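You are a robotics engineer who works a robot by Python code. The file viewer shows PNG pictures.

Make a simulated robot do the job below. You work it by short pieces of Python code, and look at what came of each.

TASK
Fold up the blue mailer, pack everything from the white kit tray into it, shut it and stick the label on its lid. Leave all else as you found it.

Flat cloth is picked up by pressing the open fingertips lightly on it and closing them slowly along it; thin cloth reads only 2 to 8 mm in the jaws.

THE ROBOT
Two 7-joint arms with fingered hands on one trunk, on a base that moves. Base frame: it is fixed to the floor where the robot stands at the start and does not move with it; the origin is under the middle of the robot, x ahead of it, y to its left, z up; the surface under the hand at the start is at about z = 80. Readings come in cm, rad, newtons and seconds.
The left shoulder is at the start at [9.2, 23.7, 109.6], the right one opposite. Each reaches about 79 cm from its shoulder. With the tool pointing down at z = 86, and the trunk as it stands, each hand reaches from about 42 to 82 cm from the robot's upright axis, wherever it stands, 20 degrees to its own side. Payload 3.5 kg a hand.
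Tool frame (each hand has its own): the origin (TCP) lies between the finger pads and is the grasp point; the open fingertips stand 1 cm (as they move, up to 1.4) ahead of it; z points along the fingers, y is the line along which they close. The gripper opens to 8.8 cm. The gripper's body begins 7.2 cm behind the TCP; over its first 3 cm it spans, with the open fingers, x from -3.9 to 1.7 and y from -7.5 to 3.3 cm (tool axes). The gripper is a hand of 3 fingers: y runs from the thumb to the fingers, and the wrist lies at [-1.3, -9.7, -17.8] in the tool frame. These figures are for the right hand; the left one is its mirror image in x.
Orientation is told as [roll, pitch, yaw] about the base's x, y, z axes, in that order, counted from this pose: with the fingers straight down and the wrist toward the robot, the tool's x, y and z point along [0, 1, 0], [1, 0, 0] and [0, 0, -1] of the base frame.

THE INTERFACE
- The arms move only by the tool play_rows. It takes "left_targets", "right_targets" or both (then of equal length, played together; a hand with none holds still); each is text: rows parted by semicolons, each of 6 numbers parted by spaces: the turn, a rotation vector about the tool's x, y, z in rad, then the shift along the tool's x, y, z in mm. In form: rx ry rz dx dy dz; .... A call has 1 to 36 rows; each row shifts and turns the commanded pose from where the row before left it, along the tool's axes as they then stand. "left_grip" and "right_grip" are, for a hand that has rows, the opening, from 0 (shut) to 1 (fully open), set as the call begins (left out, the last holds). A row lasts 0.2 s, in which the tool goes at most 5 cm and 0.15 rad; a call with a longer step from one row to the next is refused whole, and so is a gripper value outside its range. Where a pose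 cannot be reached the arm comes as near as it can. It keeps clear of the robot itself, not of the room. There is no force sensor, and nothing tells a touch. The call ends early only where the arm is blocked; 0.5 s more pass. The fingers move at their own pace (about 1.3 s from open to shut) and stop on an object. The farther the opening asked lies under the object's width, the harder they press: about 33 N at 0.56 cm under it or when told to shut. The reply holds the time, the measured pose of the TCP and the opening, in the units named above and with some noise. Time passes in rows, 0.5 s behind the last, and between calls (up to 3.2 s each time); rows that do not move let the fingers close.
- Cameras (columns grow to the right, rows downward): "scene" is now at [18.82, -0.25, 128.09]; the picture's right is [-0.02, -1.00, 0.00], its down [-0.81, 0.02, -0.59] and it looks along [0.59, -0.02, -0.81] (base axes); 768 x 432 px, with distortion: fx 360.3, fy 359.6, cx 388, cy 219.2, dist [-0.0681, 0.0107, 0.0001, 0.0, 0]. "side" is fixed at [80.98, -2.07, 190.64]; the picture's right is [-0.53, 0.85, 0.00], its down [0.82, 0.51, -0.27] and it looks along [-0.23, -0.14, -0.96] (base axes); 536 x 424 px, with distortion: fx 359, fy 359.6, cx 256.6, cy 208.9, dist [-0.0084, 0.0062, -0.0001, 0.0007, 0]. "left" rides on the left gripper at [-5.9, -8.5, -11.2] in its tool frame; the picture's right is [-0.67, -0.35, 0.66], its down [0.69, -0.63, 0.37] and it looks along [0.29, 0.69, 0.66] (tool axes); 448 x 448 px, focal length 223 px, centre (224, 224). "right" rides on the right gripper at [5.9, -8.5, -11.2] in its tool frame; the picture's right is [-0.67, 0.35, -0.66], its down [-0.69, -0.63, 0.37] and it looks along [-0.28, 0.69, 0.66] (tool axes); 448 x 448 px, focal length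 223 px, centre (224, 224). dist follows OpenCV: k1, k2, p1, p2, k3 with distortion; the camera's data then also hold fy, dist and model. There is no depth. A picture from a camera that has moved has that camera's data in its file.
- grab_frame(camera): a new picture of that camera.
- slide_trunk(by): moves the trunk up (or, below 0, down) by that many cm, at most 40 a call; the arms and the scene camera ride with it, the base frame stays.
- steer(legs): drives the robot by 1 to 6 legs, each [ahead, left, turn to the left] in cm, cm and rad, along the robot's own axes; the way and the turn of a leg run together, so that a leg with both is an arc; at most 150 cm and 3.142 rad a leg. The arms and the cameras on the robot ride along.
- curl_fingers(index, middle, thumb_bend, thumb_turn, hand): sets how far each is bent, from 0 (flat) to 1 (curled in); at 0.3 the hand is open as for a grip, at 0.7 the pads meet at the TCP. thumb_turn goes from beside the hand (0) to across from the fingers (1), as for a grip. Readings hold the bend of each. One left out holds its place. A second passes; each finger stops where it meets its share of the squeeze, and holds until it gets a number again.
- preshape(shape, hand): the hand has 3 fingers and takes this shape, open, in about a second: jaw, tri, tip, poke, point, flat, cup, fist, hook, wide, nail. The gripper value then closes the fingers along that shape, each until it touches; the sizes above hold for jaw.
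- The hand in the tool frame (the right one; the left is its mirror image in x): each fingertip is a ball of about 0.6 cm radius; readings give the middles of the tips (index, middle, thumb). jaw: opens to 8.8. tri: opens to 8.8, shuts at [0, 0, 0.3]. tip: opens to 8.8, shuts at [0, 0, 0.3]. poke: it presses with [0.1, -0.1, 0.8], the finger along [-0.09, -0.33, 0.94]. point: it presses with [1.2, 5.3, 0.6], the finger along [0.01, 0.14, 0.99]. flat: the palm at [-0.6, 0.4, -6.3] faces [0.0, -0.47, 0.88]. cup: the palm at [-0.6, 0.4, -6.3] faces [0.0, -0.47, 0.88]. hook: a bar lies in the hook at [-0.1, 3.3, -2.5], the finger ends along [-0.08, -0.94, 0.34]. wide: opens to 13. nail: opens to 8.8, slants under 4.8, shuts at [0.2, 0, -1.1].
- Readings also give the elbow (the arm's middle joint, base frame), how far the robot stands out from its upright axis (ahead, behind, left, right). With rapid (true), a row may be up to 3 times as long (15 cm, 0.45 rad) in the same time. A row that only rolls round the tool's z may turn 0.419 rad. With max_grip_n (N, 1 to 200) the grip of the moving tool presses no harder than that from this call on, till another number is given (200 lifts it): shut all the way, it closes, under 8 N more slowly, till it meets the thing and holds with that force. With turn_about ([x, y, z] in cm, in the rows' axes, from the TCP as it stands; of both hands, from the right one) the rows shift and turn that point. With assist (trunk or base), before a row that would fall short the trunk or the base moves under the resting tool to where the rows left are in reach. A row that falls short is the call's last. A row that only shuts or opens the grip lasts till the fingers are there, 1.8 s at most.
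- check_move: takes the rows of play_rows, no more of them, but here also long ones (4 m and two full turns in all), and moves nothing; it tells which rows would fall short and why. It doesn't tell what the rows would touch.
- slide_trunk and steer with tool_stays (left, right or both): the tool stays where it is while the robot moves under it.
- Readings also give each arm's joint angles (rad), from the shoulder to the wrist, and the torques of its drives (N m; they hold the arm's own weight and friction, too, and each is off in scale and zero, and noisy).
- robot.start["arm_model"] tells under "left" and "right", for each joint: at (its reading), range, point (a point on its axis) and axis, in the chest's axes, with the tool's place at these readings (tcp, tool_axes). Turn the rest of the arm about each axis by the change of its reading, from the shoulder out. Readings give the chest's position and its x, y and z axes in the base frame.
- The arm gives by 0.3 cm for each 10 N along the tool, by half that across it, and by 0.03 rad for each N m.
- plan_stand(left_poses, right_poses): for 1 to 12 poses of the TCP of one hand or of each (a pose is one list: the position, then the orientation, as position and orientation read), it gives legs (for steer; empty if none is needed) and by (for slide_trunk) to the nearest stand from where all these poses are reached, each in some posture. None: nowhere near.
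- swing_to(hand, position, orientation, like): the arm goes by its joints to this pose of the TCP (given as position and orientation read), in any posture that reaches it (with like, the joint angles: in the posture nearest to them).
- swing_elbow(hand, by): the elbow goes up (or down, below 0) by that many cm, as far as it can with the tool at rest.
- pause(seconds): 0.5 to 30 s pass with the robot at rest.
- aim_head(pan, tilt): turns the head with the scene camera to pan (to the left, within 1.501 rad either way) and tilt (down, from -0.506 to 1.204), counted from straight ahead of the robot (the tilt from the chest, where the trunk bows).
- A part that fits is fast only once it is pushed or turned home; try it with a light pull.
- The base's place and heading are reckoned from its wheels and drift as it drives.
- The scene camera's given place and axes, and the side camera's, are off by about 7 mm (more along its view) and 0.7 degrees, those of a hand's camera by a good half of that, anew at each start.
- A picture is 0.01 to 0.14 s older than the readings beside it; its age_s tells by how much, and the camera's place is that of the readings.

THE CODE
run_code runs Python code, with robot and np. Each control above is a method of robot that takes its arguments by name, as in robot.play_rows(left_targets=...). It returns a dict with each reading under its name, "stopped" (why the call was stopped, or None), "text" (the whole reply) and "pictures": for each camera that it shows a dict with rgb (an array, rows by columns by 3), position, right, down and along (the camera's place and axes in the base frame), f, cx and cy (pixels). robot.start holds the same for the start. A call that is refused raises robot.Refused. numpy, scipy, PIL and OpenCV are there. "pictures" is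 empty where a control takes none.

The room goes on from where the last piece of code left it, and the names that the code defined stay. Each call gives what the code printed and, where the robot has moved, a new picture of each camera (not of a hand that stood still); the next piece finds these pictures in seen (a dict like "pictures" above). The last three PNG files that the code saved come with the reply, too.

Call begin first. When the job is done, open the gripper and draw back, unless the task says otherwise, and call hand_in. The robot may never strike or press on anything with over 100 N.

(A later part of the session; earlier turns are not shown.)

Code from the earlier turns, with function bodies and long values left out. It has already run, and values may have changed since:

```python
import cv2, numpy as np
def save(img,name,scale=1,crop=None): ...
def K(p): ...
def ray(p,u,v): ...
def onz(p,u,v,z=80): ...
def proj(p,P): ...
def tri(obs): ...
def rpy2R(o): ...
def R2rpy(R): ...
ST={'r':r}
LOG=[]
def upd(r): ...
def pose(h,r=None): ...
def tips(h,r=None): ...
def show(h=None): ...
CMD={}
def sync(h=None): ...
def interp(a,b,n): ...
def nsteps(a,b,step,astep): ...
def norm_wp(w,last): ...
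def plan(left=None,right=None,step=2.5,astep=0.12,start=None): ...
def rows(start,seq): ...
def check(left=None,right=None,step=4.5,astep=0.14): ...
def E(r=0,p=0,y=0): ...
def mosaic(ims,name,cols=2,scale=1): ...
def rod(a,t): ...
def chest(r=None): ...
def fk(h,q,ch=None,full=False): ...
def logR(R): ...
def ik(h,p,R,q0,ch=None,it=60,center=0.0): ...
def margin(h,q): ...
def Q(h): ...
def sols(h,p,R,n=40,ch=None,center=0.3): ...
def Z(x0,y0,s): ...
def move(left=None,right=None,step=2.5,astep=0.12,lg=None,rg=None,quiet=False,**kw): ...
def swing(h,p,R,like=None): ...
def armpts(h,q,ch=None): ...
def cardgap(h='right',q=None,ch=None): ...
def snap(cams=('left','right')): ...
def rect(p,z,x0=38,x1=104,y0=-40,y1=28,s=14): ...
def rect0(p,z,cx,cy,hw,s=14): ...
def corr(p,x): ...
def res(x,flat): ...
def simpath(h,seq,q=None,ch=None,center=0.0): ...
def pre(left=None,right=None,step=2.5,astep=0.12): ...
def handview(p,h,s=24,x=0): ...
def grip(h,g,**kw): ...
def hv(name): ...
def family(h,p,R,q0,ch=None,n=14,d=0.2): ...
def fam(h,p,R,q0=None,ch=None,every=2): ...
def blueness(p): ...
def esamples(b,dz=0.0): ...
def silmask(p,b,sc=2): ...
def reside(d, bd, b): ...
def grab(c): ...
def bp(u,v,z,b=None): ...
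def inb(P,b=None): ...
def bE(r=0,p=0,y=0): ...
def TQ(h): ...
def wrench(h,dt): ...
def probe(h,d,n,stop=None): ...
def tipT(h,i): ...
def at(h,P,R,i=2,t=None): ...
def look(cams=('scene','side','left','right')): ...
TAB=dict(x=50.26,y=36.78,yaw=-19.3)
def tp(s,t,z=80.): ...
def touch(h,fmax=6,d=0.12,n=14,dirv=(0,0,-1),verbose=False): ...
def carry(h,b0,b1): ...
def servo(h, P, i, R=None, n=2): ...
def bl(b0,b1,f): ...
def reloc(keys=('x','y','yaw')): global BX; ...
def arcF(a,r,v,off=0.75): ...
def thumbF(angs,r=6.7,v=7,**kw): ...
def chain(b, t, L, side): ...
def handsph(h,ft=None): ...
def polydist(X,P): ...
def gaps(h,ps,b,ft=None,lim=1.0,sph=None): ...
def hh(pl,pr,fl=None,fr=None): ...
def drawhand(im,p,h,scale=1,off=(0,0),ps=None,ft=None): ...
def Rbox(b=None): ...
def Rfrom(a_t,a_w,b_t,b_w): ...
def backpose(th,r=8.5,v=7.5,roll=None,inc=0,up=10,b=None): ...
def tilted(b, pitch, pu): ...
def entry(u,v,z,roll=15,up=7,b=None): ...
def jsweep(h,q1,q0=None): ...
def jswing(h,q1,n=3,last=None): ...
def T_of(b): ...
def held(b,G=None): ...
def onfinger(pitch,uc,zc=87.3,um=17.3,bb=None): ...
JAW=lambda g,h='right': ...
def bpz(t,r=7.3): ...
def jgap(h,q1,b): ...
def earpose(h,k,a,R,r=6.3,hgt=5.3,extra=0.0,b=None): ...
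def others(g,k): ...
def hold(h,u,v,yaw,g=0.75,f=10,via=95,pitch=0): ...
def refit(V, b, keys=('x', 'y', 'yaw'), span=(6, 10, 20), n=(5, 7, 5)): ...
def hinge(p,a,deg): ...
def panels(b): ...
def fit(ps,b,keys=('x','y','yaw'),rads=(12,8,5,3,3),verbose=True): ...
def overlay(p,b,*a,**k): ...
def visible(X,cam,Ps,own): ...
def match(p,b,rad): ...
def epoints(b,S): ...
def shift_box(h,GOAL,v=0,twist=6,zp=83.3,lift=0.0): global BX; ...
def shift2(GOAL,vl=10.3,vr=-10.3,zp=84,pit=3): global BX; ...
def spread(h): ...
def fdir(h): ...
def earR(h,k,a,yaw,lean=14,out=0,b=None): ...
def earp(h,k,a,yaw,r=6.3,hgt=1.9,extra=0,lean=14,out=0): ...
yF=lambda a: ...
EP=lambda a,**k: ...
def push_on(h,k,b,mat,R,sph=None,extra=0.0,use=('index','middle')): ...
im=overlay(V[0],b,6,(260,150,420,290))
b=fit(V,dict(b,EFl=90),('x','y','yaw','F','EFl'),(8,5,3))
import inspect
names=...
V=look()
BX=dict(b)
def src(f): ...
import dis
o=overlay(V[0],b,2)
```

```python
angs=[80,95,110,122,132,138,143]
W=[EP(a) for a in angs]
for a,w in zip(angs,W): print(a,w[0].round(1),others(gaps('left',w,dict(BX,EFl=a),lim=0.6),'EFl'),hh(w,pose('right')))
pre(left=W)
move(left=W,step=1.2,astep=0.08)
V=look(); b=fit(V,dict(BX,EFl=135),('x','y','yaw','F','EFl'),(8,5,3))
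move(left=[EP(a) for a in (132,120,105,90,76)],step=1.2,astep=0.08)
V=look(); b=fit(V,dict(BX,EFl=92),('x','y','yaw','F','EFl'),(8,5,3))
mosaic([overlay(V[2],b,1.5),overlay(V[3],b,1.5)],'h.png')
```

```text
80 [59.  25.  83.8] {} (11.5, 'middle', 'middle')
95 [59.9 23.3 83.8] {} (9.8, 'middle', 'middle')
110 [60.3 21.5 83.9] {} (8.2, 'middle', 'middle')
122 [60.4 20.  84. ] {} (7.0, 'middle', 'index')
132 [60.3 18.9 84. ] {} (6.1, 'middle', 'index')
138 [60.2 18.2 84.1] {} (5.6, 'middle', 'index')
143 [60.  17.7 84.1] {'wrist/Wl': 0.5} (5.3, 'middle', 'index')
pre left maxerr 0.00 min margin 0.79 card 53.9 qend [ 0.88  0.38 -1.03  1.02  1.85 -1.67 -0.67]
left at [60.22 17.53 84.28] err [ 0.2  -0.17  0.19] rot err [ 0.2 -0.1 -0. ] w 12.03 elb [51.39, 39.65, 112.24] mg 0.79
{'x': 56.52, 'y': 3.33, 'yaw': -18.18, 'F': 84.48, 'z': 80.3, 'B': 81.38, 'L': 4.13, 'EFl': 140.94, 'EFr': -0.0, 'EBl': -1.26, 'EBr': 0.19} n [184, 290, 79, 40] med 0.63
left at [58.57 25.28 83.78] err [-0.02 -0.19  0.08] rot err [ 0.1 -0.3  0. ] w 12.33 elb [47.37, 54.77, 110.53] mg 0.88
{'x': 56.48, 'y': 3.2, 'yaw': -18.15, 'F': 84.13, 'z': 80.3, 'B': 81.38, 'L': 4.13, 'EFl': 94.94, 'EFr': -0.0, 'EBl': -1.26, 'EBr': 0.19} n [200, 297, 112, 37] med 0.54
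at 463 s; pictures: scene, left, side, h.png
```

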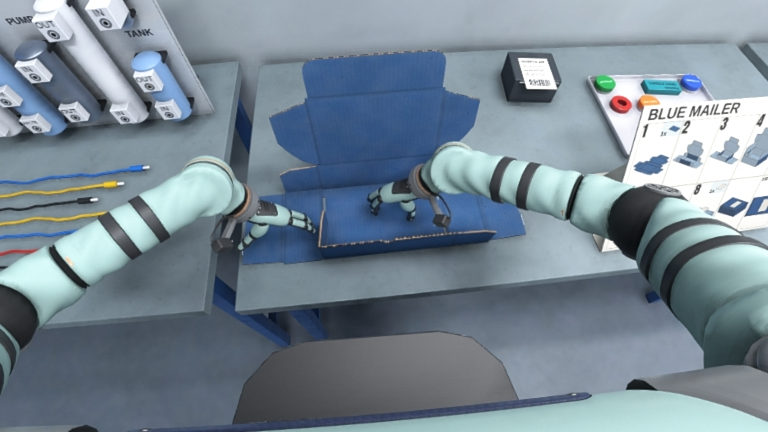

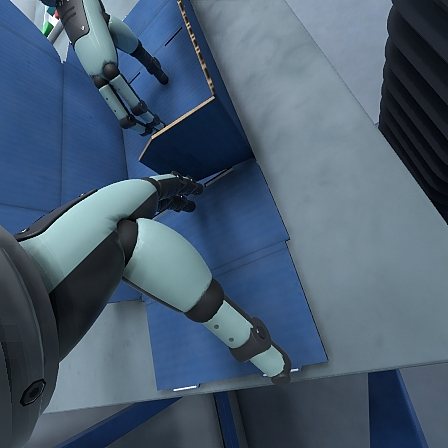

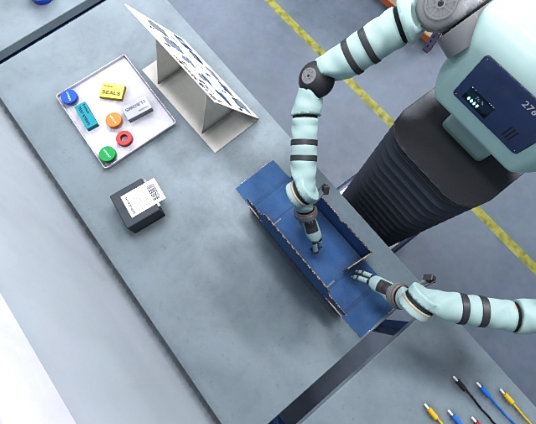

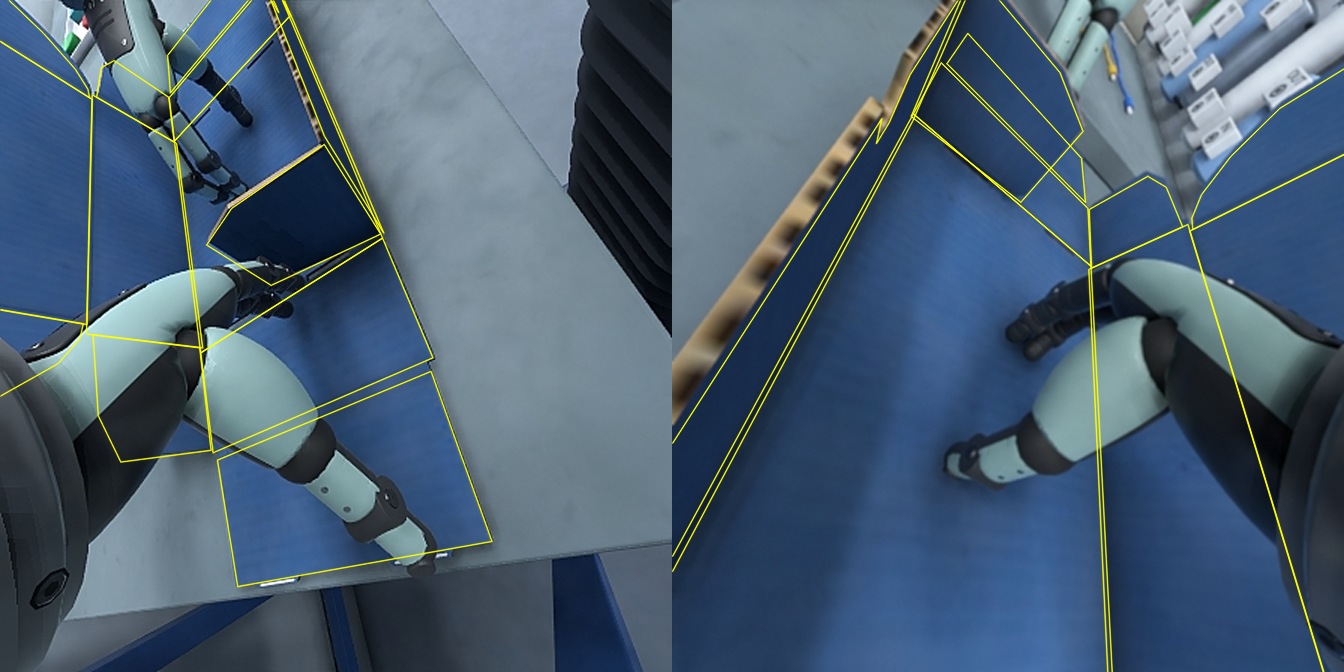

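```python
BX=dict(b,B=83,L=2)
def earplan(h,k,angs,yawf,lean,out,r=6.3,hgt=1.9,show_=True,ch=None):
    W=[]
    q=Q(h)
    for a in angs:
        w=earp(h,k,a,yawf(a),r=r,hgt=hgt(a) if callable(hgt) else hgt,lean=lean(a),out=out(a)); W.append(w)
        q,e=ik(h,w[0]-np.array([0.35,0,-0.1]),w[1],q,ch,80,0.1)
        if show_: print(a,inb(w[0]).round(1),np.degrees(R2rpy(w[1])).round(),others(gaps(h,w,dict(BX,**{k:a}),lim=0.8),k),hh(w,pose('right'))[0] if h=='left' else hh(pose('left'),w)[0],'e %.2f mg %.2f'%(e,margin(h,q)))
    return W
angs=[0,15,30,50,70,90,110,125,140]
W=earplan('left','EBl',angs,lambda a:-105+0.36*a,lambda a:12+9*min(1,a/60),lambda a:10*max(0,1-a/60))
```

```text
0 [12.5 25.6 84.2] [ -10.   24. -127.] {} 16.7 e 6.59 mg 0.04
15 [10.2 26.  84.4] [ -11.   24. -122.] {} 16.2 e 3.89 mg 0.04
30 [ 7.8 25.9 84.5] [ -12.   23. -117.] {} 15.4 e 0.69 mg 0.29
50 [ 4.8 24.9 84.5] [ -13.   21. -110.] {} 14.0 e 0.00 mg 0.62
70 [ 2.2 23.1 84.3] [ -11.   18. -102.] {} 12.0 e 0.00 mg 0.69
90 [ 0.4 20.7 84.2] [ -7.  17. -93.] {} 9.7 e 0.00 mg 0.77
110 [-0.5 17.9 84.1] [ -2.  16. -84.] {} 7.2 e 0.00 mg 0.80
125 [-0.6 16.  84. ] [  2.  16. -78.] {} 5.6 e 0.00 mg 0.81
140 [-0.4 14.3 84. ] [  6.  17. -71.] {} 4.2 e 0.00 mg 0.80
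at 463 s; pictures: none, as the robot has not moved
```

```python
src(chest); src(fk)
print(ST['r']['text'])
W=earplan('left','EBl',angs,lambda a:-92+0.25*a,lambda a:8+13*min(1,a/60),lambda a:10*max(0,1-a/60))
```

```text
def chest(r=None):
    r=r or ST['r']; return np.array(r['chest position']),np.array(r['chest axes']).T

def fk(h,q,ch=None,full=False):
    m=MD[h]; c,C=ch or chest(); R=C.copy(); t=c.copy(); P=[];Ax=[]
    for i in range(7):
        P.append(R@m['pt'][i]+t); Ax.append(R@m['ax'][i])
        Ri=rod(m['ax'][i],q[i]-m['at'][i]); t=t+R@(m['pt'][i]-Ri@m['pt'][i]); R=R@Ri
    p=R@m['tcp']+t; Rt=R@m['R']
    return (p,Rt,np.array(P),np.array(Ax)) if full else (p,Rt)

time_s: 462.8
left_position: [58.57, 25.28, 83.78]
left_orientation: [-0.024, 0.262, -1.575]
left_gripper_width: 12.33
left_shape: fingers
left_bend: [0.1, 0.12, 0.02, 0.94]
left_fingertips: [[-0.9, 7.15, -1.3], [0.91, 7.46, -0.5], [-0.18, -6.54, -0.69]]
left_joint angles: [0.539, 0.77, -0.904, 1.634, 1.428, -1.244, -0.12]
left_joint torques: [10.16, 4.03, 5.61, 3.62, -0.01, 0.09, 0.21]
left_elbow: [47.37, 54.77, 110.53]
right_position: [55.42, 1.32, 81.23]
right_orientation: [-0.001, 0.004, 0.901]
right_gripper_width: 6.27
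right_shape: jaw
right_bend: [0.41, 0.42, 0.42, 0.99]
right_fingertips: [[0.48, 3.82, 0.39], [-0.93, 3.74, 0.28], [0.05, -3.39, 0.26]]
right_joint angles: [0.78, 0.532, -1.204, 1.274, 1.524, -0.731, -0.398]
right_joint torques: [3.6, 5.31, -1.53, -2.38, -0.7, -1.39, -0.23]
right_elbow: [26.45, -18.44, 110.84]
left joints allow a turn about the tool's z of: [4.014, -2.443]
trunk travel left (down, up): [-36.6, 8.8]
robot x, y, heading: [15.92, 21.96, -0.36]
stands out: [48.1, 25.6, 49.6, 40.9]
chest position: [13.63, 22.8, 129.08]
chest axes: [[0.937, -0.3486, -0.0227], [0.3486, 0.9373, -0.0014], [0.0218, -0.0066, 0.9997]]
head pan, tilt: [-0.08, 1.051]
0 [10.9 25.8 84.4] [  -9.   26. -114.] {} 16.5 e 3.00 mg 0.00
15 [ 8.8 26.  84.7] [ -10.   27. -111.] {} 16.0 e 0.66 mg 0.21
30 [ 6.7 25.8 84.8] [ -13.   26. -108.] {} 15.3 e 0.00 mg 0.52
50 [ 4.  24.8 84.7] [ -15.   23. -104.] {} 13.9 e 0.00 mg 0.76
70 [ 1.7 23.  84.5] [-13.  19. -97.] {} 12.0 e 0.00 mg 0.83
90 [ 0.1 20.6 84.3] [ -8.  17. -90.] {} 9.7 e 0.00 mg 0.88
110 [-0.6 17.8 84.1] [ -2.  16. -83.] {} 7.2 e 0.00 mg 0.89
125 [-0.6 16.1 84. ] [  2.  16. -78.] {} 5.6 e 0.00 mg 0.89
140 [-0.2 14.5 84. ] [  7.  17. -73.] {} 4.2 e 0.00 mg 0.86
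at 463 s; pictures: none, as the robot has not moved
```

```python
c,C=chest(); ch=(c-[0,0,8],C)
yB=lambda a:-96+0.27*a; lB=lambda a:10+11*min(1,a/60); oB=lambda a:10*max(0,1-a/60)
W=earplan('left','EBl',angs,yB,lB,oB,ch=ch)
q,e=ik('right',pose('right')[0]-[0.35,0,-0.1],pose('right')[1],Q('right'),ch); print(q,e,margin('right',q),cardgap('right',q,ch))
w0=earp('left','EBl',0,yB(0),lean=lB(0),out=oB(0),extra=1.0)
# approach: from the left side, low, then behind the ear
p0,R0=w0
A0=[(CMD['left'][0]+Rbox()@[0,3,3],CMD['left'][1]),(p0+Rbox()@[-5,6,3],R0),(p0+Rbox()@[0,6,1],R0),(p0,R0)]
P=plan(left=A0,step=1)['left']; o={}
for w in P:
    for k,v in gaps('left',w,BX,lim=1.5).items(): o[k]=min(o.get(k,9),v)
print(o); print([ (inb(w[0]).round(1)) for w in A0]); print('thumb',[ (w[0]+w[1]@tipT('left',2)).round(1) for w in A0],'cam',[ (w[0]+w[1]@[-5.9,-8.5,-11.2]).round(1) for w in A0],'wrist',[ (w[0]+w[1]@[1.3,-9.7,-17.8]).round(1) for w in A0])
```

```text
0 [11.4 25.8 84.4] [ -10.   26. -118.] {} 16.6 e 0.00 mg 0.31
15 [ 9.3 26.  84.6] [ -11.   26. -115.] {} 16.1 e 0.00 mg 0.66
30 [ 7.1 25.9 84.7] [ -13.   25. -111.] {} 15.4 e 0.00 mg 0.85
50 [ 4.4 24.9 84.6] [ -14.   22. -106.] {} 13.9 e 0.00 mg 0.92
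70 [ 1.9 23.1 84.4] [-12.  19. -99.] {} 12.0 e 0.00 mg 0.96
90 [ 0.3 20.6 84.2] [ -7.  17. -92.] {} 9.7 e 0.00 mg 1.00
110 [-0.4 17.9 84.1] [ -2.  16. -85.] {} 7.2 e 0.00 mg 0.87
125 [-0.4 16.2 84. ] [  3.  16. -80.] {} 5.6 e 0.00 mg 0.82
140 [-0.1 14.5 84. ] [  7.  17. -74.] {} 4.2 e 0.00 mg 0.80
[ 0.88  0.68 -1.21  1.54  1.51 -0.84 -0.14] 7.31270806667824e-05 0.9775015253866708 15.077870627651183
{'middletip/table': 0.8, 'index/EBl': 0.8, 'indextip/EBl': 0.8, 'middle/table': 1.2}
[array([-4.9, 24.8, 86.7]), array([ 7.4, 31.8, 87.2]), array([12.4, 31.8, 85.2]), array([12.4, 25.8, 84.2])]
thumb [array([59.4, 34.5, 89.1]), array([76. , 36. , 90.7]), array([80.8, 34.5, 88.7]), array([78.9, 28.8, 87.7])] cam [array([54. , 33.6, 99.9]), array([ 71.1,  35.1, 101.8]), array([75.9, 33.5, 99.8]), array([74. , 27.8, 98.8])] wrist [array([ 61.4,  33.1, 106.4]), array([ 77.8,  30.1, 107. ]), array([ 82.5,  28.6, 105. ]), array([ 80.7,  22.9, 104. ])]
at 463 s; pictures: none, as the robot has not moved
```

```python
move(left=[A0[0]],quiet=True)
r=upd(robot.slide_trunk(by=-8,tool_stays='both')); show(); print('card',cardgap())
print('cmd diff',CMD['right'][0]-pose('right')[0],CMD['left'][0]-pose('left')[0])
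```

```text
left pos [59.54 28.24 86.93] rpy [ -1.5  15.  -90.4] w 12.33 fingers [0.1, 0.12, 0.02, 0.94] 
   q [0.653, 1.054, -0.819, 1.969, 1.66, -1.388, 0.07] elb [50.26, 59.53, 109.03] 
   tips [[53.63, 32.53, 86.36], [52.98, 31.33, 84.89], [64.54, 24.82, 89.49]]
right pos [55.4   1.32 81.23] rpy [-0.2  0.2 51.6] w 6.32 jaw [0.41, 0.42, 0.42, 0.99] 
   q [0.892, 0.712, -1.173, 1.627, 1.435, -0.867, -0.052] elb [27.37, -23.35, 106.28] 
   tips [[57.05, -1.51, 79.17], [55.82, -2.12, 79.52], [54.12, 4.31, 82.51]]
t 465.6 base [15.92, 21.96, -0.36] chest [15.15, 22.16, 121.13]
card 13.688304325725646
cmd diff [-0.1  -0.33 -0.71] [-0.01  0.08 -0.23]
at 466 s; pictures: scene, left, side
```

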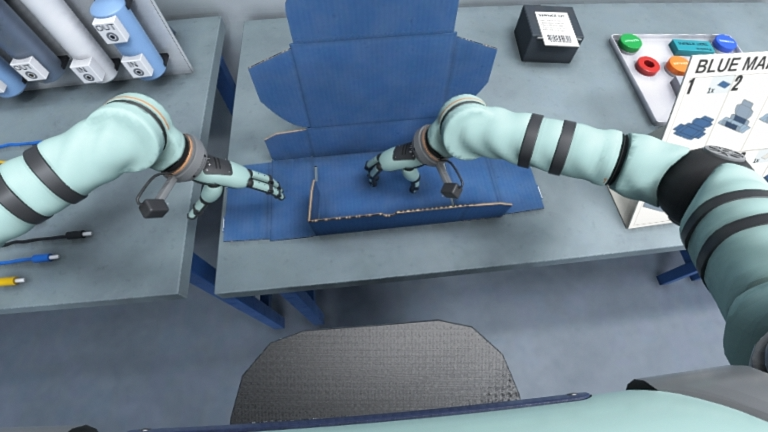

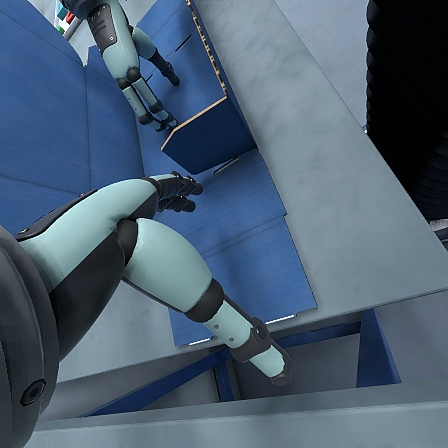

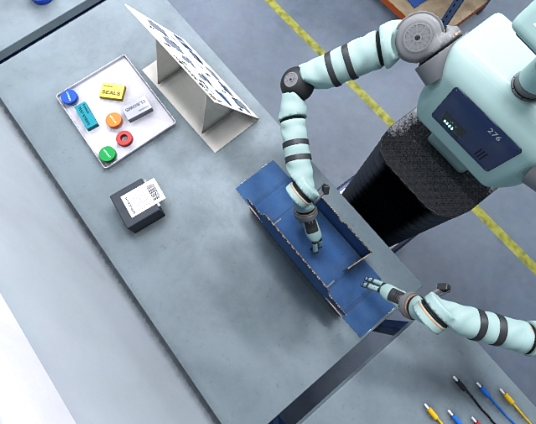

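```python
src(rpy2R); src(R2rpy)
import types,builtins
def used_globals():
    U={}
    def walk(co,acc):
        for ins in dis.get_instructions(co):
            if ins.opname in('LOAD_GLOBAL',): acc.add(ins.argval)
        for c_ in co.co_consts:
            if isinstance(c_,types.CodeType): walk(c_,acc)
    for n,v in list(globals().items()):
        if isinstance(v,types.FunctionType) and v.__globals__ is globals():
            acc=set(); walk(v.__code__,acc)
            for a in acc:
                if a in globals() and not isinstance(globals()[a],(types.FunctionType,types.ModuleType,type)): U.setdefault(a,[]).append(n)
    return U
print({k:v[:3] for k,v in used_globals().items()})
R0=np.array([[0,1,0],[1,0,0],[0,0,-1.]]).T
show()
```

```text
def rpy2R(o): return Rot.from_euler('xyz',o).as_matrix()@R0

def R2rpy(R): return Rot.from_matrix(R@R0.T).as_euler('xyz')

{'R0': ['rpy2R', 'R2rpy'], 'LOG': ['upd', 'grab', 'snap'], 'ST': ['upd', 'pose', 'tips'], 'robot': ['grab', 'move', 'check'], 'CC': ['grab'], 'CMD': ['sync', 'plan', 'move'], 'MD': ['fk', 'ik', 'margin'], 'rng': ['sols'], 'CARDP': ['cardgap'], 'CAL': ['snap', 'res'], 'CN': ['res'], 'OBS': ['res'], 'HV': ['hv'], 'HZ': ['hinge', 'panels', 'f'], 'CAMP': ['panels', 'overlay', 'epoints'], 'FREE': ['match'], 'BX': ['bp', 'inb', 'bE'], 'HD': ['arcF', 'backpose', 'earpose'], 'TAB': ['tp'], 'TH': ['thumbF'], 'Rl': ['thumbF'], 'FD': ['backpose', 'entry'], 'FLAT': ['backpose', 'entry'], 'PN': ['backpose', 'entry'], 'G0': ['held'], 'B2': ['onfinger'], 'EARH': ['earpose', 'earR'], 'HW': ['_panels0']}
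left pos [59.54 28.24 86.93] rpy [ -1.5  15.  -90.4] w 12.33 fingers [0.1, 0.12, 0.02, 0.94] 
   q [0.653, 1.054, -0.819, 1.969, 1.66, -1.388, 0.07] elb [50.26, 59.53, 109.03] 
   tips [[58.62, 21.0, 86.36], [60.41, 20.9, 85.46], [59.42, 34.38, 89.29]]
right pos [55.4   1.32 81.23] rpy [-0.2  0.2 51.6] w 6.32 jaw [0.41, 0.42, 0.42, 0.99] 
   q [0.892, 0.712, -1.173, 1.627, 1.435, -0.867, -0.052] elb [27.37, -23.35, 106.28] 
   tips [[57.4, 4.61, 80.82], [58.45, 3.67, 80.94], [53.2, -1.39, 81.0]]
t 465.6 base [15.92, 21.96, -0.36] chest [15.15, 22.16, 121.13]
at 466 s; pictures: none, as the robot has not moved
```

```python
EPB=lambda a,**k: earp('left','EBl',a,yB(a),lean=lB(a),out=oB(a),**k)
pa,Ra_=EPB(0,extra=1.0)
WA=[(pa+Rbox()@[-5,6,3],Ra_),(pa+Rbox()@[0,6,1],Ra_),(pa,Ra_)]
pre(left=WA)
move(left=WA,step=2)
V=look(); b=fit(V,BX,('x','y','yaw','F','B','L','EBl'),(8,5,3))
mosaic([overlay(V[2],b,1.5),overlay(V[3],b,1.5)],'h.png')
```

```text
pre left maxerr 0.00 min margin 0.51 card 65.2 qend [ 1.19  0.44 -0.94  0.54  1.94 -1.78 -0.83]
left at [76.36 23.65 84.21] err [ 0.09 -0.19 -0.03] rot err [ 0.3 -0.1  0.2] w 12.33 elb [56.88, 36.87, 111.24] mg 0.52
{'x': 56.52, 'y': 3.11, 'yaw': -18.24, 'F': 83.33, 'z': 80.3, 'B': 82.19, 'L': 3.32, 'EFl': 94.94, 'EFr': -0.0, 'EBl': 2.88, 'EBr': 0.19} n [179, 294, 54, 41] med 0.45
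at 469 s; pictures: scene, left, side, h.png
```

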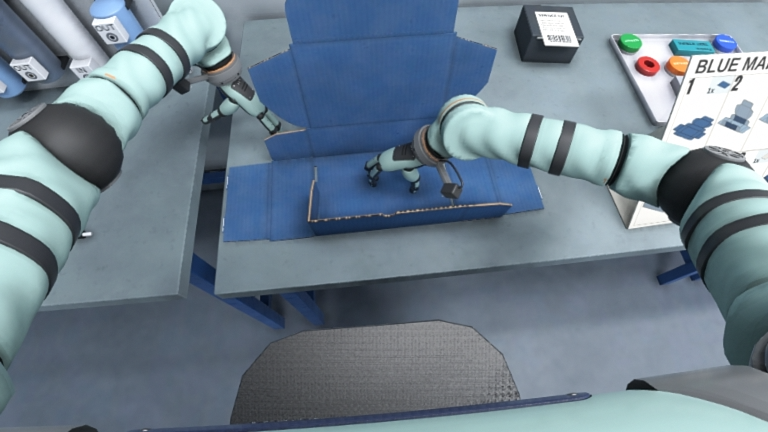

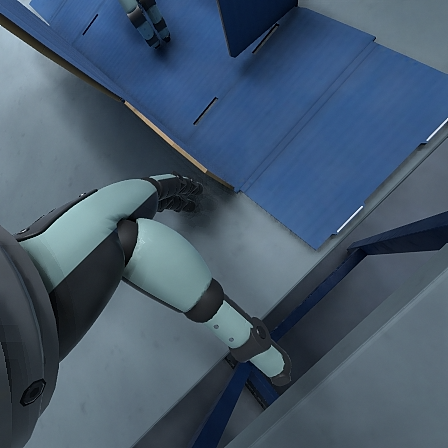

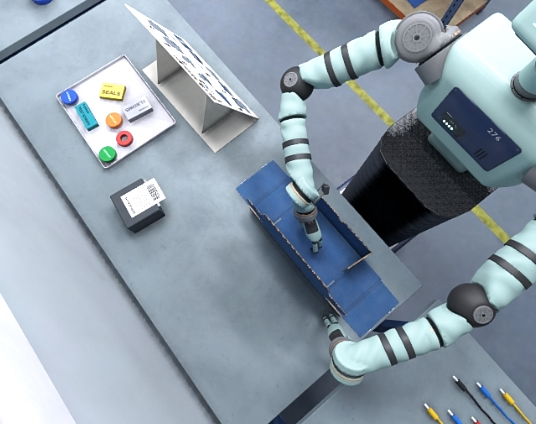

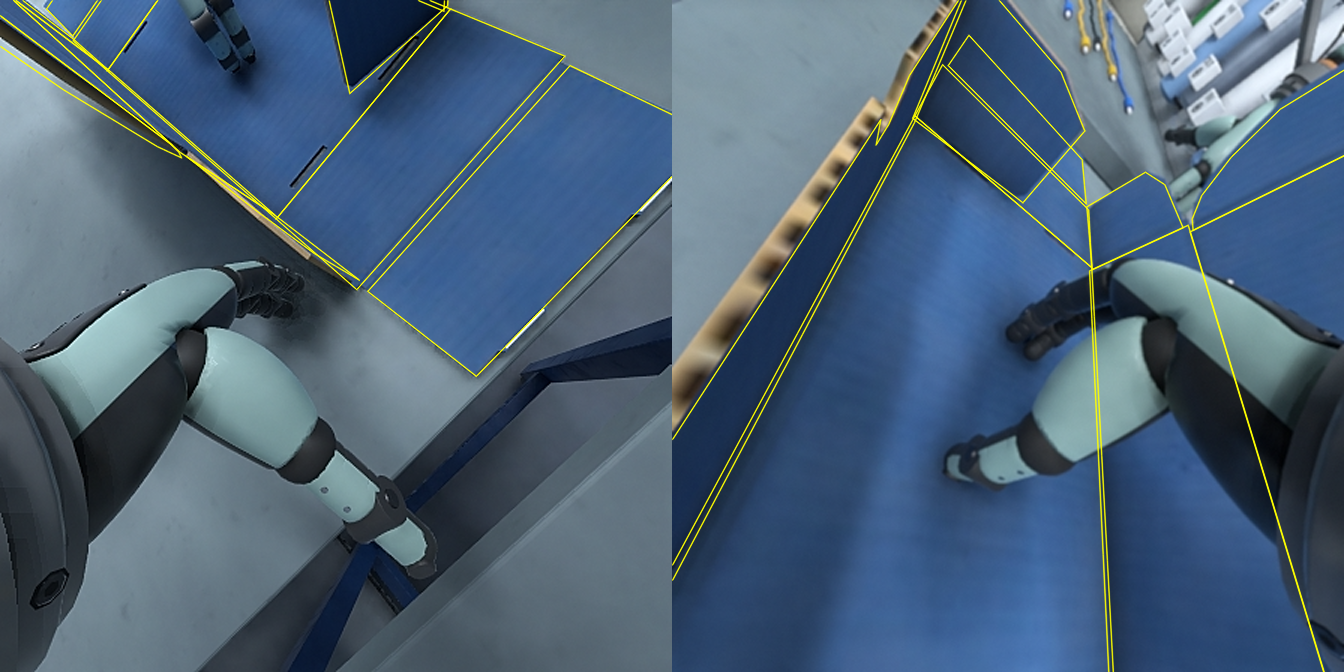

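```python
BX=dict(b,EBl=0,B=83,L=2.5)
move(left=[EPB(a) for a in (0,10,20,30,45,60,75,90)],step=1.2,astep=0.08)
V=look(); b=fit(V,dict(BX,EBl=86),('x','y','yaw','B','L','EBl'),(8,5,3))
mosaic([overlay(V[2],b,1.5),overlay(V[3],b,1.5)],'h.png')
```

```text
left at [63.18 22.4  84.32] err [-0.08 -0.22  0.1 ] rot err [0.1 0.  0.1] w 12.27 elb [53.52, 52.01, 107.11] mg 0.91
{'x': 56.5, 'y': 3.09, 'yaw': -18.15, 'F': 83.33, 'z': 80.3, 'B': 81.59, 'L': 7.21, 'EFl': 94.94, 'EFr': -0.0, 'EBl': 89.21, 'EBr': 0.19} n [181, 245, 67, 26] med 0.52
at 473 s; pictures: scene, left, side, h.png
```

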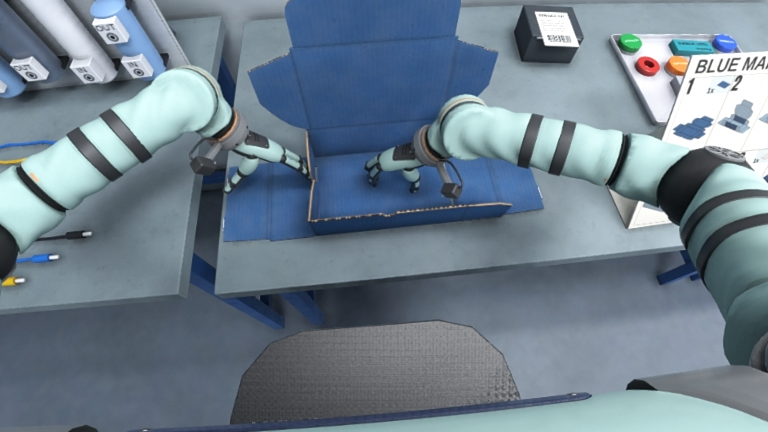

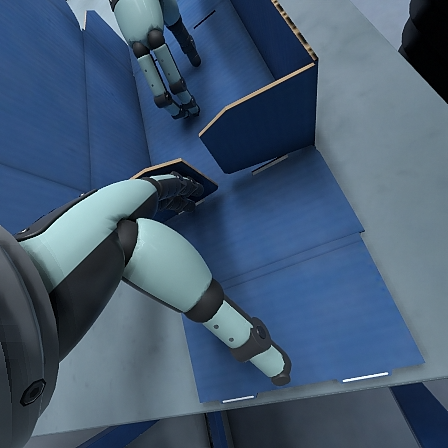

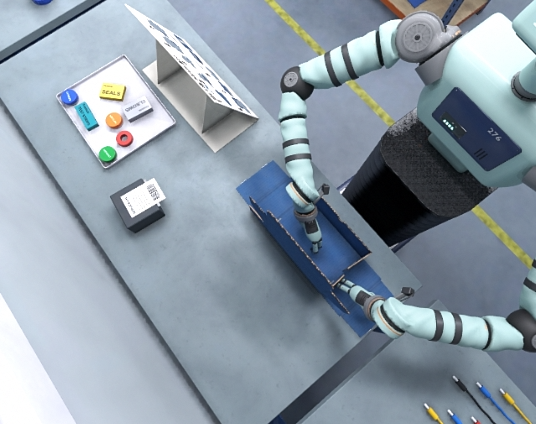

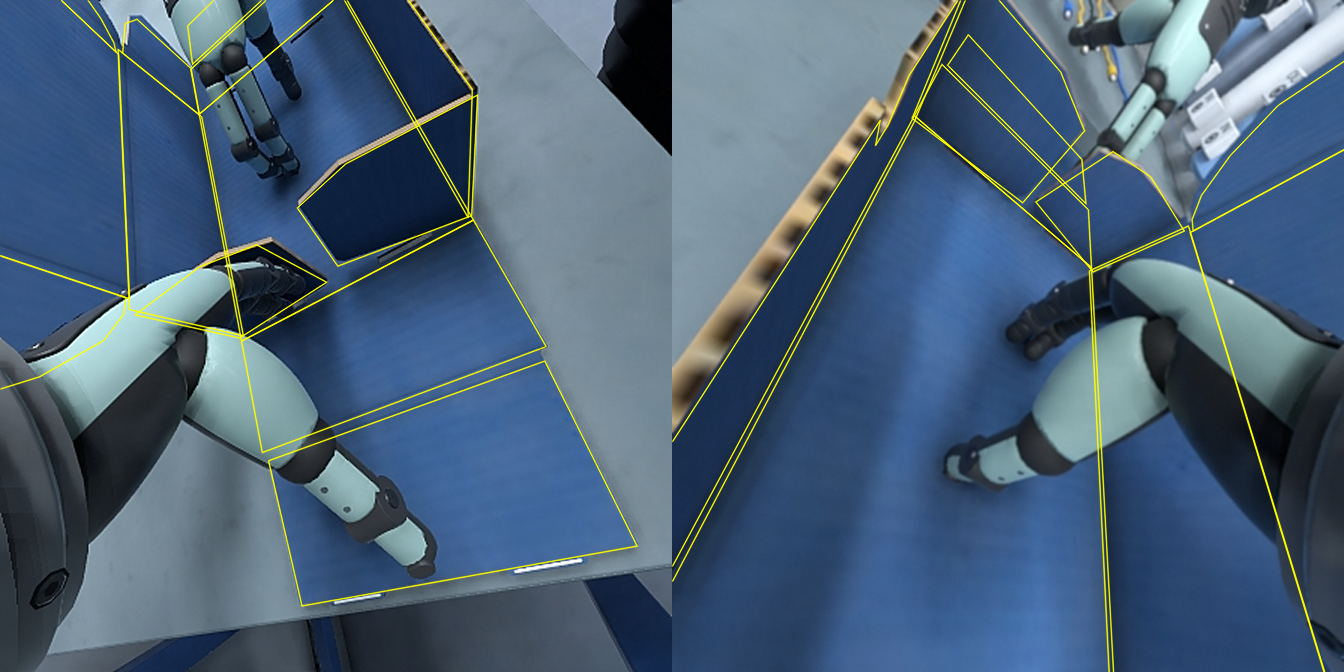

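```python
BX=dict(BX,B=84,L=3)
W=[EPB(a) for a in (100,112,124,132,139)]
for a,w in zip((100,112,124,132,139),W): print(a,others(gaps('left',w,dict(BX,EBl=a),lim=1.0),'EBl'),hh(w,pose('right')))
move(left=W,step=1.2,astep=0.08)
V=look(); b=fit(V,dict(BX,EBl=135),('x','y','yaw','B','L','EBl'),(8,5,3))
move(left=[EPB(a) for a in (130,118,104,90,76)],step=1.2,astep=0.08)
V=look(); b=fit(V,dict(BX,EBl=92),('x','y','yaw','B','L','EBl','EFl','F'),(8,5,3))
mosaic([overlay(V[2],b,1.5),overlay(V[3],b,1.5)],'h.png')
```

```text
100 {} (8.4, 'index', 'middle')
112 {} (7.0, 'index', 'middle')
124 {} (5.7, 'index', 'middle')
132 {} (5.0, 'index', 'middle')
139 {} (4.3, 'index', 'middle')
left at [60.89 17.   84.22] err [-0.01 -0.08  0.21] rot err [-0.4 -0.2  0.2] w 12.34 elb [53.39, 48.73, 105.56] mg 0.72
{'x': 56.6, 'y': 3.12, 'yaw': -18.32, 'F': 83.33, 'z': 80.3, 'B': 81.9, 'L': 2.62, 'EFl': 94.94, 'EFr': -0.0, 'EBl': 138.19, 'EBr': 0.19} n [185, 286, 36, 44] med 0.41
left at [64.87 23.66 84.41] err [ 0.02 -0.18  0.19] rot err [-0.  -0.   0.2] w 12.34 elb [54.26, 51.47, 108.11] mg 0.96
{'x': 56.51, 'y': 3.09, 'yaw': -18.5, 'F': 84.22, 'z': 80.3, 'B': 74.82, 'L': 0.79, 'EFl': 95.22, 'EFr': -0.0, 'EBl': 95.3, 'EBr': 0.19} n [194, 141, 77, 31] med 0.39
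at 478 s; pictures: scene, left, side, h.png
```

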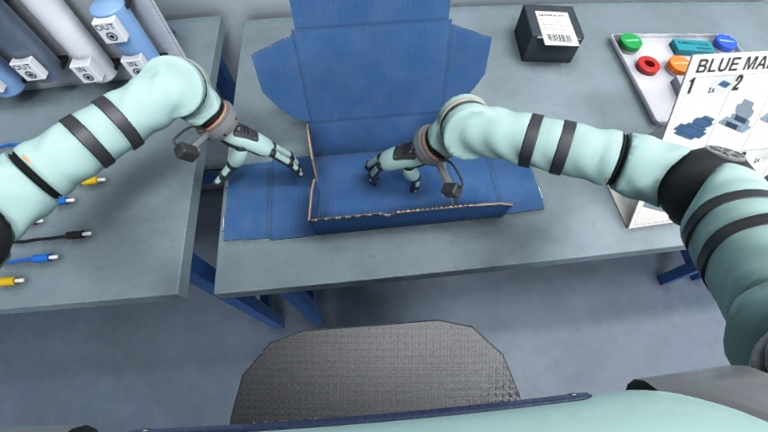

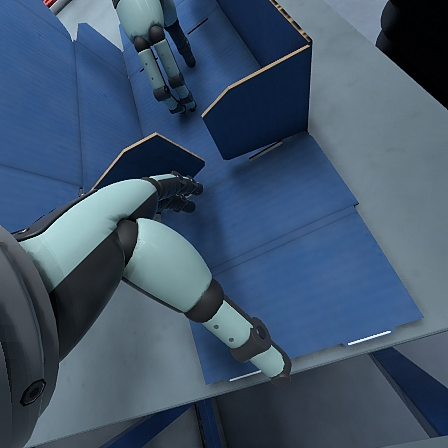

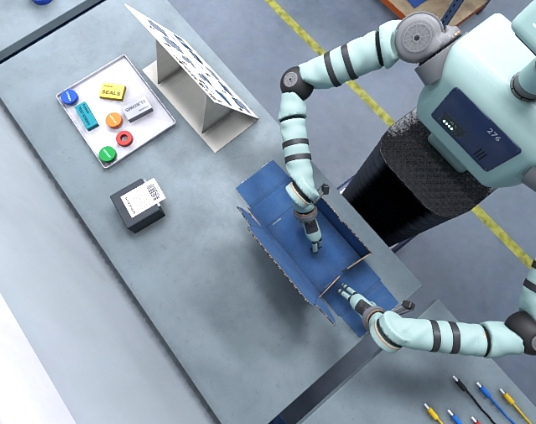

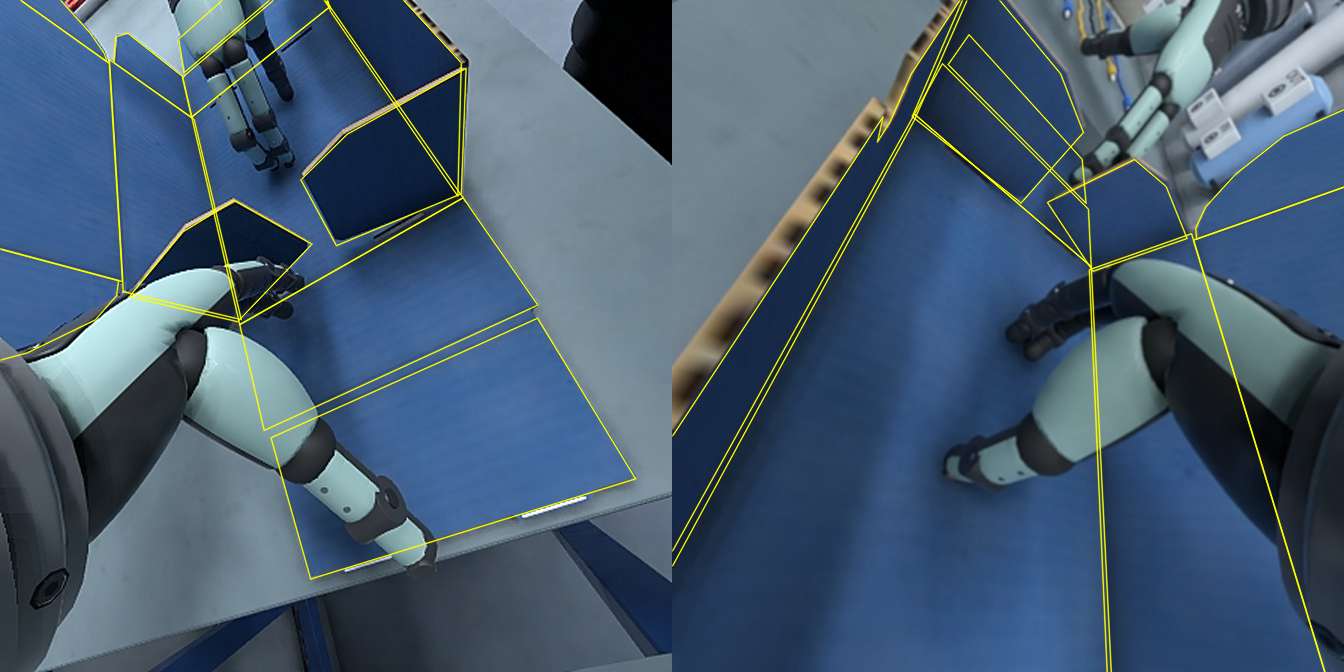

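```python
BX=dict(b)
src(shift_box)
def st(P): 
    w=inb(P,TAB); return np.round([-w[1],w[0]],1)
for u,v in ((-7.75,29.1),(7.75,29.1),(-8.45,-29.1),(0,0)): print(u,v,st(bp(u,v,80)))
im=overlay(V[2],BX,2)
pts=proj(V[2],[tp(0,t) for t in np.linspace(0,30,16)]); 
for p_ in pts: cv2.circle(im,tuple(((p_+.5)*2).astype(int)),3,(255,0,0),-1)
save(im,'h.png')
# left table edge
for uv in ((400,410),(445,385)): print(st(onz(V[2],*uv,80)))
for uv in ((222,18),(187,292),(243,20),(217,292)): print(st(onz(V[0],*uv,80)))
```

```text
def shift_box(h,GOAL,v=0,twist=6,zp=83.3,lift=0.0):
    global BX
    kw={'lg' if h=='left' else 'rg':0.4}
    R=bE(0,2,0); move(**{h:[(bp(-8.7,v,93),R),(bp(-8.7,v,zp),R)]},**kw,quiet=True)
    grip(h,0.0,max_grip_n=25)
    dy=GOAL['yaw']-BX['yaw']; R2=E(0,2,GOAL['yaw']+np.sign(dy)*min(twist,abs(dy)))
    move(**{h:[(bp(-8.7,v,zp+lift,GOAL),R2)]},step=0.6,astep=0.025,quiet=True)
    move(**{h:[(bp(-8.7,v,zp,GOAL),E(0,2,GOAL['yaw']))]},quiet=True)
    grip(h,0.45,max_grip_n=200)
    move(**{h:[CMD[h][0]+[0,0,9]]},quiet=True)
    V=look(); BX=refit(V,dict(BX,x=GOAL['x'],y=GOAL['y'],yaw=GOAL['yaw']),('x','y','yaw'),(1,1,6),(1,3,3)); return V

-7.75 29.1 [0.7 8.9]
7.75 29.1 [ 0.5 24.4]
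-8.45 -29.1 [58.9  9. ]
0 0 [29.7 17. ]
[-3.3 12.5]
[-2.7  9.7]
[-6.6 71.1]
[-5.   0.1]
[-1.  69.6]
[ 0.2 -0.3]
at 478 s; pictures: h.png
```

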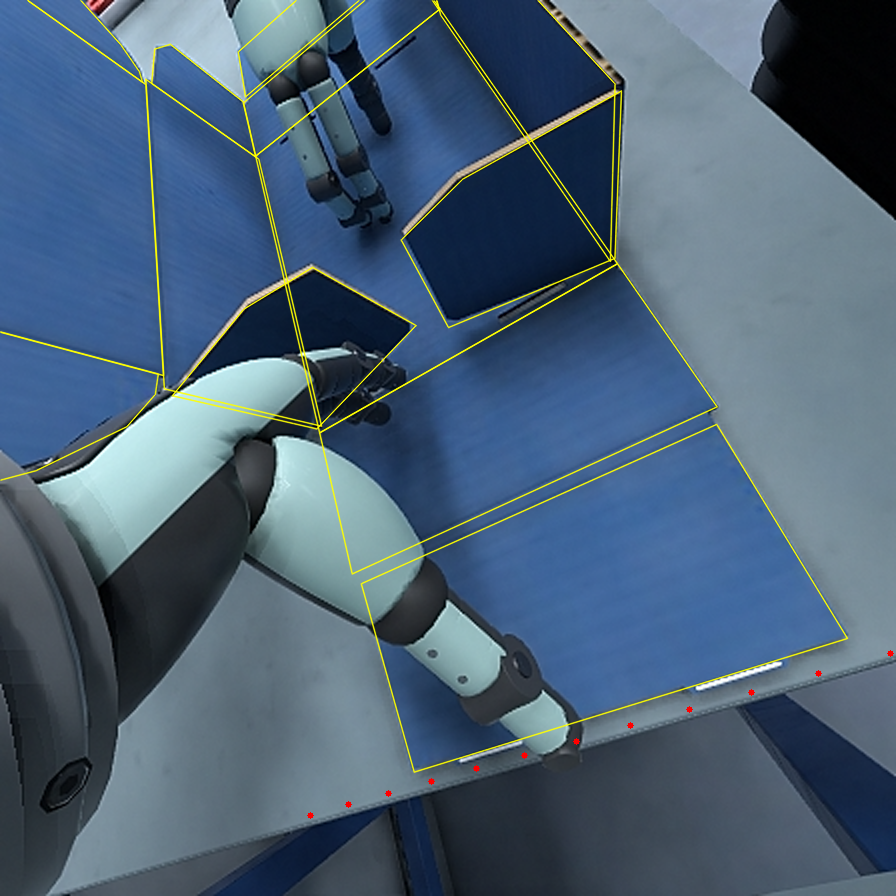

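```python
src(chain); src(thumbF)
for l in LOG:
    if l.get('left_shape')=='fingers' and abs(l['left_fingertips'][2][1]+3.05)<0.3: ftH=l['left_fingertips']; print(l['time_s'],l['left_bend'],ftH); break
N,C_,r_=handsph('left',ftH)
for pit in (-5,-15,-25,-35):
    R=E(0,pit,0); X=(C_-np.array(ftH[2]))@R.T
    print(pit,[(round(x[0],1),round(x[2],1),round(rr,2)) for n,x,rr in zip(N,X,r_) if n.startswith('thumb')][::-1][:8],[ (round(x[0],1),round(x[2],1)) for n,x in zip(N,X) if n in('indextip','middletip','wrist','cam')])
save(V[0],'s.png',4,crop=(150,100,330,310))
save(V[1],'d.png',5,crop=(300,240,470,400))
```

```text
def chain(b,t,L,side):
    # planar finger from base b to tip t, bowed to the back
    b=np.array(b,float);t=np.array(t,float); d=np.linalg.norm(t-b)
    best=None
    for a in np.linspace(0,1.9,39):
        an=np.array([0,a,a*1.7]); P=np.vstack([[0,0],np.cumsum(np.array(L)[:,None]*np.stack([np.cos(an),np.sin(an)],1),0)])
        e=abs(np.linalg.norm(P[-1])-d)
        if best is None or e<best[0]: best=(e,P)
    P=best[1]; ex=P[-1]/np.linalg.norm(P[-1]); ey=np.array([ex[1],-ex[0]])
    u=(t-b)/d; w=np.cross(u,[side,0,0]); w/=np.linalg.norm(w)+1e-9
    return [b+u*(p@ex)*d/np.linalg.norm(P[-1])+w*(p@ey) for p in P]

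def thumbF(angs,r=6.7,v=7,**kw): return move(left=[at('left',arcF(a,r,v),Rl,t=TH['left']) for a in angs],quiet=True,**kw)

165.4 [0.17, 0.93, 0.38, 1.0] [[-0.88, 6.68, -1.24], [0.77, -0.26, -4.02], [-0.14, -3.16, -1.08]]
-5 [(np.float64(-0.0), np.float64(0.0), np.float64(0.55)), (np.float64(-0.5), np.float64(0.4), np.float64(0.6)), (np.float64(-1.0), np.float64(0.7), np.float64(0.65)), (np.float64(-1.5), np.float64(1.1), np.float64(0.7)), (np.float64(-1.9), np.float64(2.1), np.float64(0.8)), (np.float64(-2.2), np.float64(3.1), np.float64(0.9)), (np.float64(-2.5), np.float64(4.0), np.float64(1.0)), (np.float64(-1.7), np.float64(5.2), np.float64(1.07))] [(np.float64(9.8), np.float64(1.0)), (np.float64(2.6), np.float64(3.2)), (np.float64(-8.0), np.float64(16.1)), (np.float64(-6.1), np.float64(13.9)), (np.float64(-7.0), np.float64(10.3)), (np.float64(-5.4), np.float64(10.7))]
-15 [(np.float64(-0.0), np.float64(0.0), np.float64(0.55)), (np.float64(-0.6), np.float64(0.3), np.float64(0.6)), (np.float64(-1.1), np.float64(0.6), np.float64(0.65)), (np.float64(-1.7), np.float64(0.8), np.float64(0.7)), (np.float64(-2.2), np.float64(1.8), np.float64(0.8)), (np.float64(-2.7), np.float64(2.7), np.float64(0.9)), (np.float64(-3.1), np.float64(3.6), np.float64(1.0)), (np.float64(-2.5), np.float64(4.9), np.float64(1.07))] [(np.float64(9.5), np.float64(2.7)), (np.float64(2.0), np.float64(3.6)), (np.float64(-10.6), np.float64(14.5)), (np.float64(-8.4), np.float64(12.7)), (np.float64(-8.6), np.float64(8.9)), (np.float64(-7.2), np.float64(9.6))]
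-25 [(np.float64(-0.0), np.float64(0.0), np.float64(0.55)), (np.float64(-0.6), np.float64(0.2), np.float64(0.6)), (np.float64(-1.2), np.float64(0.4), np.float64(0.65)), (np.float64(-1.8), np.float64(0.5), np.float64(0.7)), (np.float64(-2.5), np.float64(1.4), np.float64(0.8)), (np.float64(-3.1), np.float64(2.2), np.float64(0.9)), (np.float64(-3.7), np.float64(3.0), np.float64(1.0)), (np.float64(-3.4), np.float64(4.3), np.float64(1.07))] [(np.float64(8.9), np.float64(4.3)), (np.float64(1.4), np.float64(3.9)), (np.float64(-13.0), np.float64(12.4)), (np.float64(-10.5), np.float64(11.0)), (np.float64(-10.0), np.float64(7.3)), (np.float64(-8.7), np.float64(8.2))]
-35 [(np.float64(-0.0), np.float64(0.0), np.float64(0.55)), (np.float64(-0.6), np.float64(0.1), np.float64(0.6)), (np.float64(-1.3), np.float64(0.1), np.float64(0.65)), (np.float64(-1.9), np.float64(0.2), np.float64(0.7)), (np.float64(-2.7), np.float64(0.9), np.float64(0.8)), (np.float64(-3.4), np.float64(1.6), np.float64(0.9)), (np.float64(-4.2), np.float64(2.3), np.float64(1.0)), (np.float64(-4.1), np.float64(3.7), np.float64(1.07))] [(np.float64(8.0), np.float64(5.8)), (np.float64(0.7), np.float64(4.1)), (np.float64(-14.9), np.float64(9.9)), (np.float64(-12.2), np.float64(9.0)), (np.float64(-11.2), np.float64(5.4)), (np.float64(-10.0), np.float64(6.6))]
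at 478 s; pictures: s.png, d.png
```

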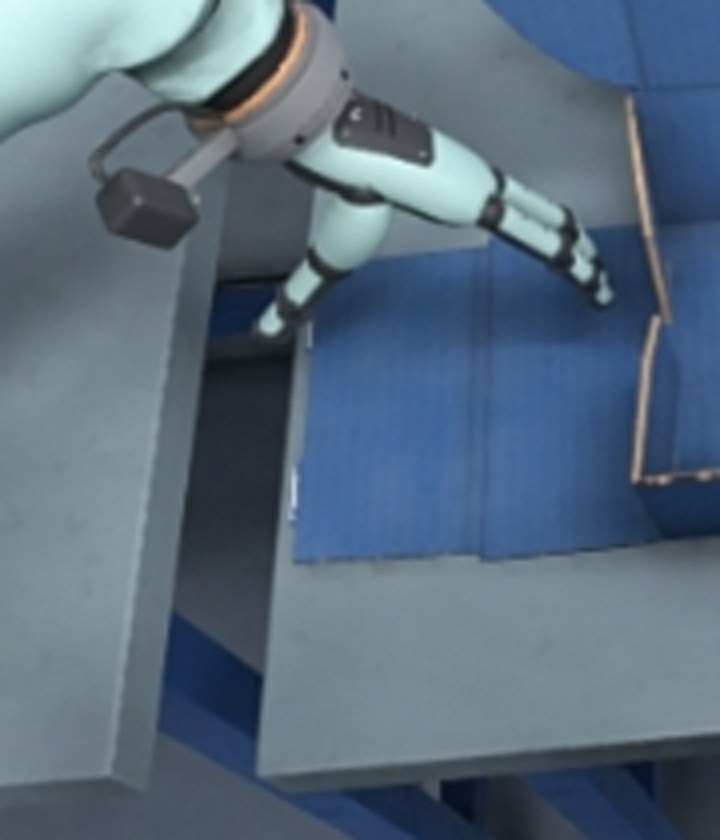

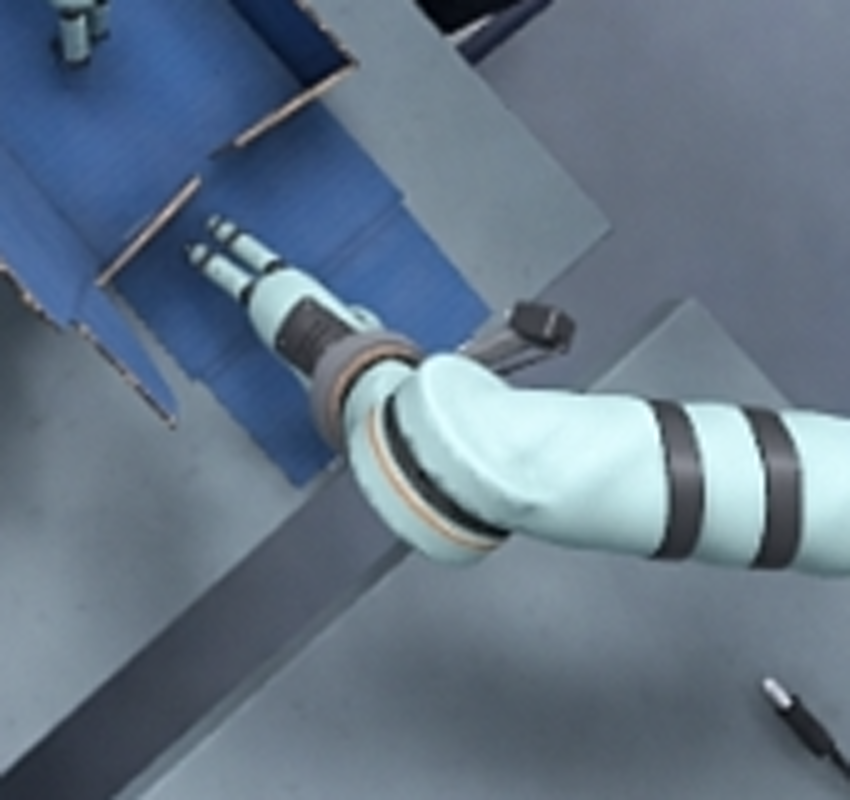

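```python
np.set_printoptions(legacy='1.25',suppress=True,precision=2)
WL=[CMD['left'][0]+Rbox()@[-2,4,4],(bp(0,33,92),bE(0,-15,-90))]
WR=[CMD['right'][0]+[0,0,12],(bp(-8,-3,94),bE(0,2,0))]
pre(left=WL,right=WR)
move(left=WL,right=WR)
c_=bp(0,3.0,0); GOAL=dict(BX,x=c_[0],y=c_[1])
pre(right=[(bp(-8.7,-3,83.3),bE(0,2,0))])
V=look(); b=fit(V,BX,('x','y','yaw','B','L','EBl','EFl','F'),(8,5,3))
```

```text
pre left maxerr 0.00 min margin 0.36 card 63.0 qend [ 0.51  1.1  -0.46  1.5   2.51 -1.54 -0.95]
pre right maxerr 0.00 min margin 0.20 card 13.6 qend [ 1.06  0.72 -1.22  2.31  1.3  -2.15  2.35]
left at [67.1  34.28 92.18] err [ 0.12 -0.1   0.18] rot err [ 0.  -0.4  0.1] w 12.35 elb [47.88, 62.22, 108.99] mg 0.36
right at [47.95  2.94 93.79] err [-0.02  0.16 -0.21] rot err [0.2 0.  0. ] w 6.87 elb [30.62, -22.83, 109.52] mg 0.20
pre right maxerr 0.00 min margin 0.23 card 13.4 qend [ 0.86  0.66 -1.37  2.13  0.86 -1.88  2.2 ]
{'x': 56.52, 'y': 3.03, 'yaw': -18.48, 'F': 84.45, 'z': 80.3, 'B': 75.29, 'L': 0.4, 'EFl': 94.45, 'EFr': -0.0, 'EBl': 95.29, 'EBr': 0.19} n [194, 157, 175, 131] med 0.47
at 482 s; pictures: scene, right, left, side
```

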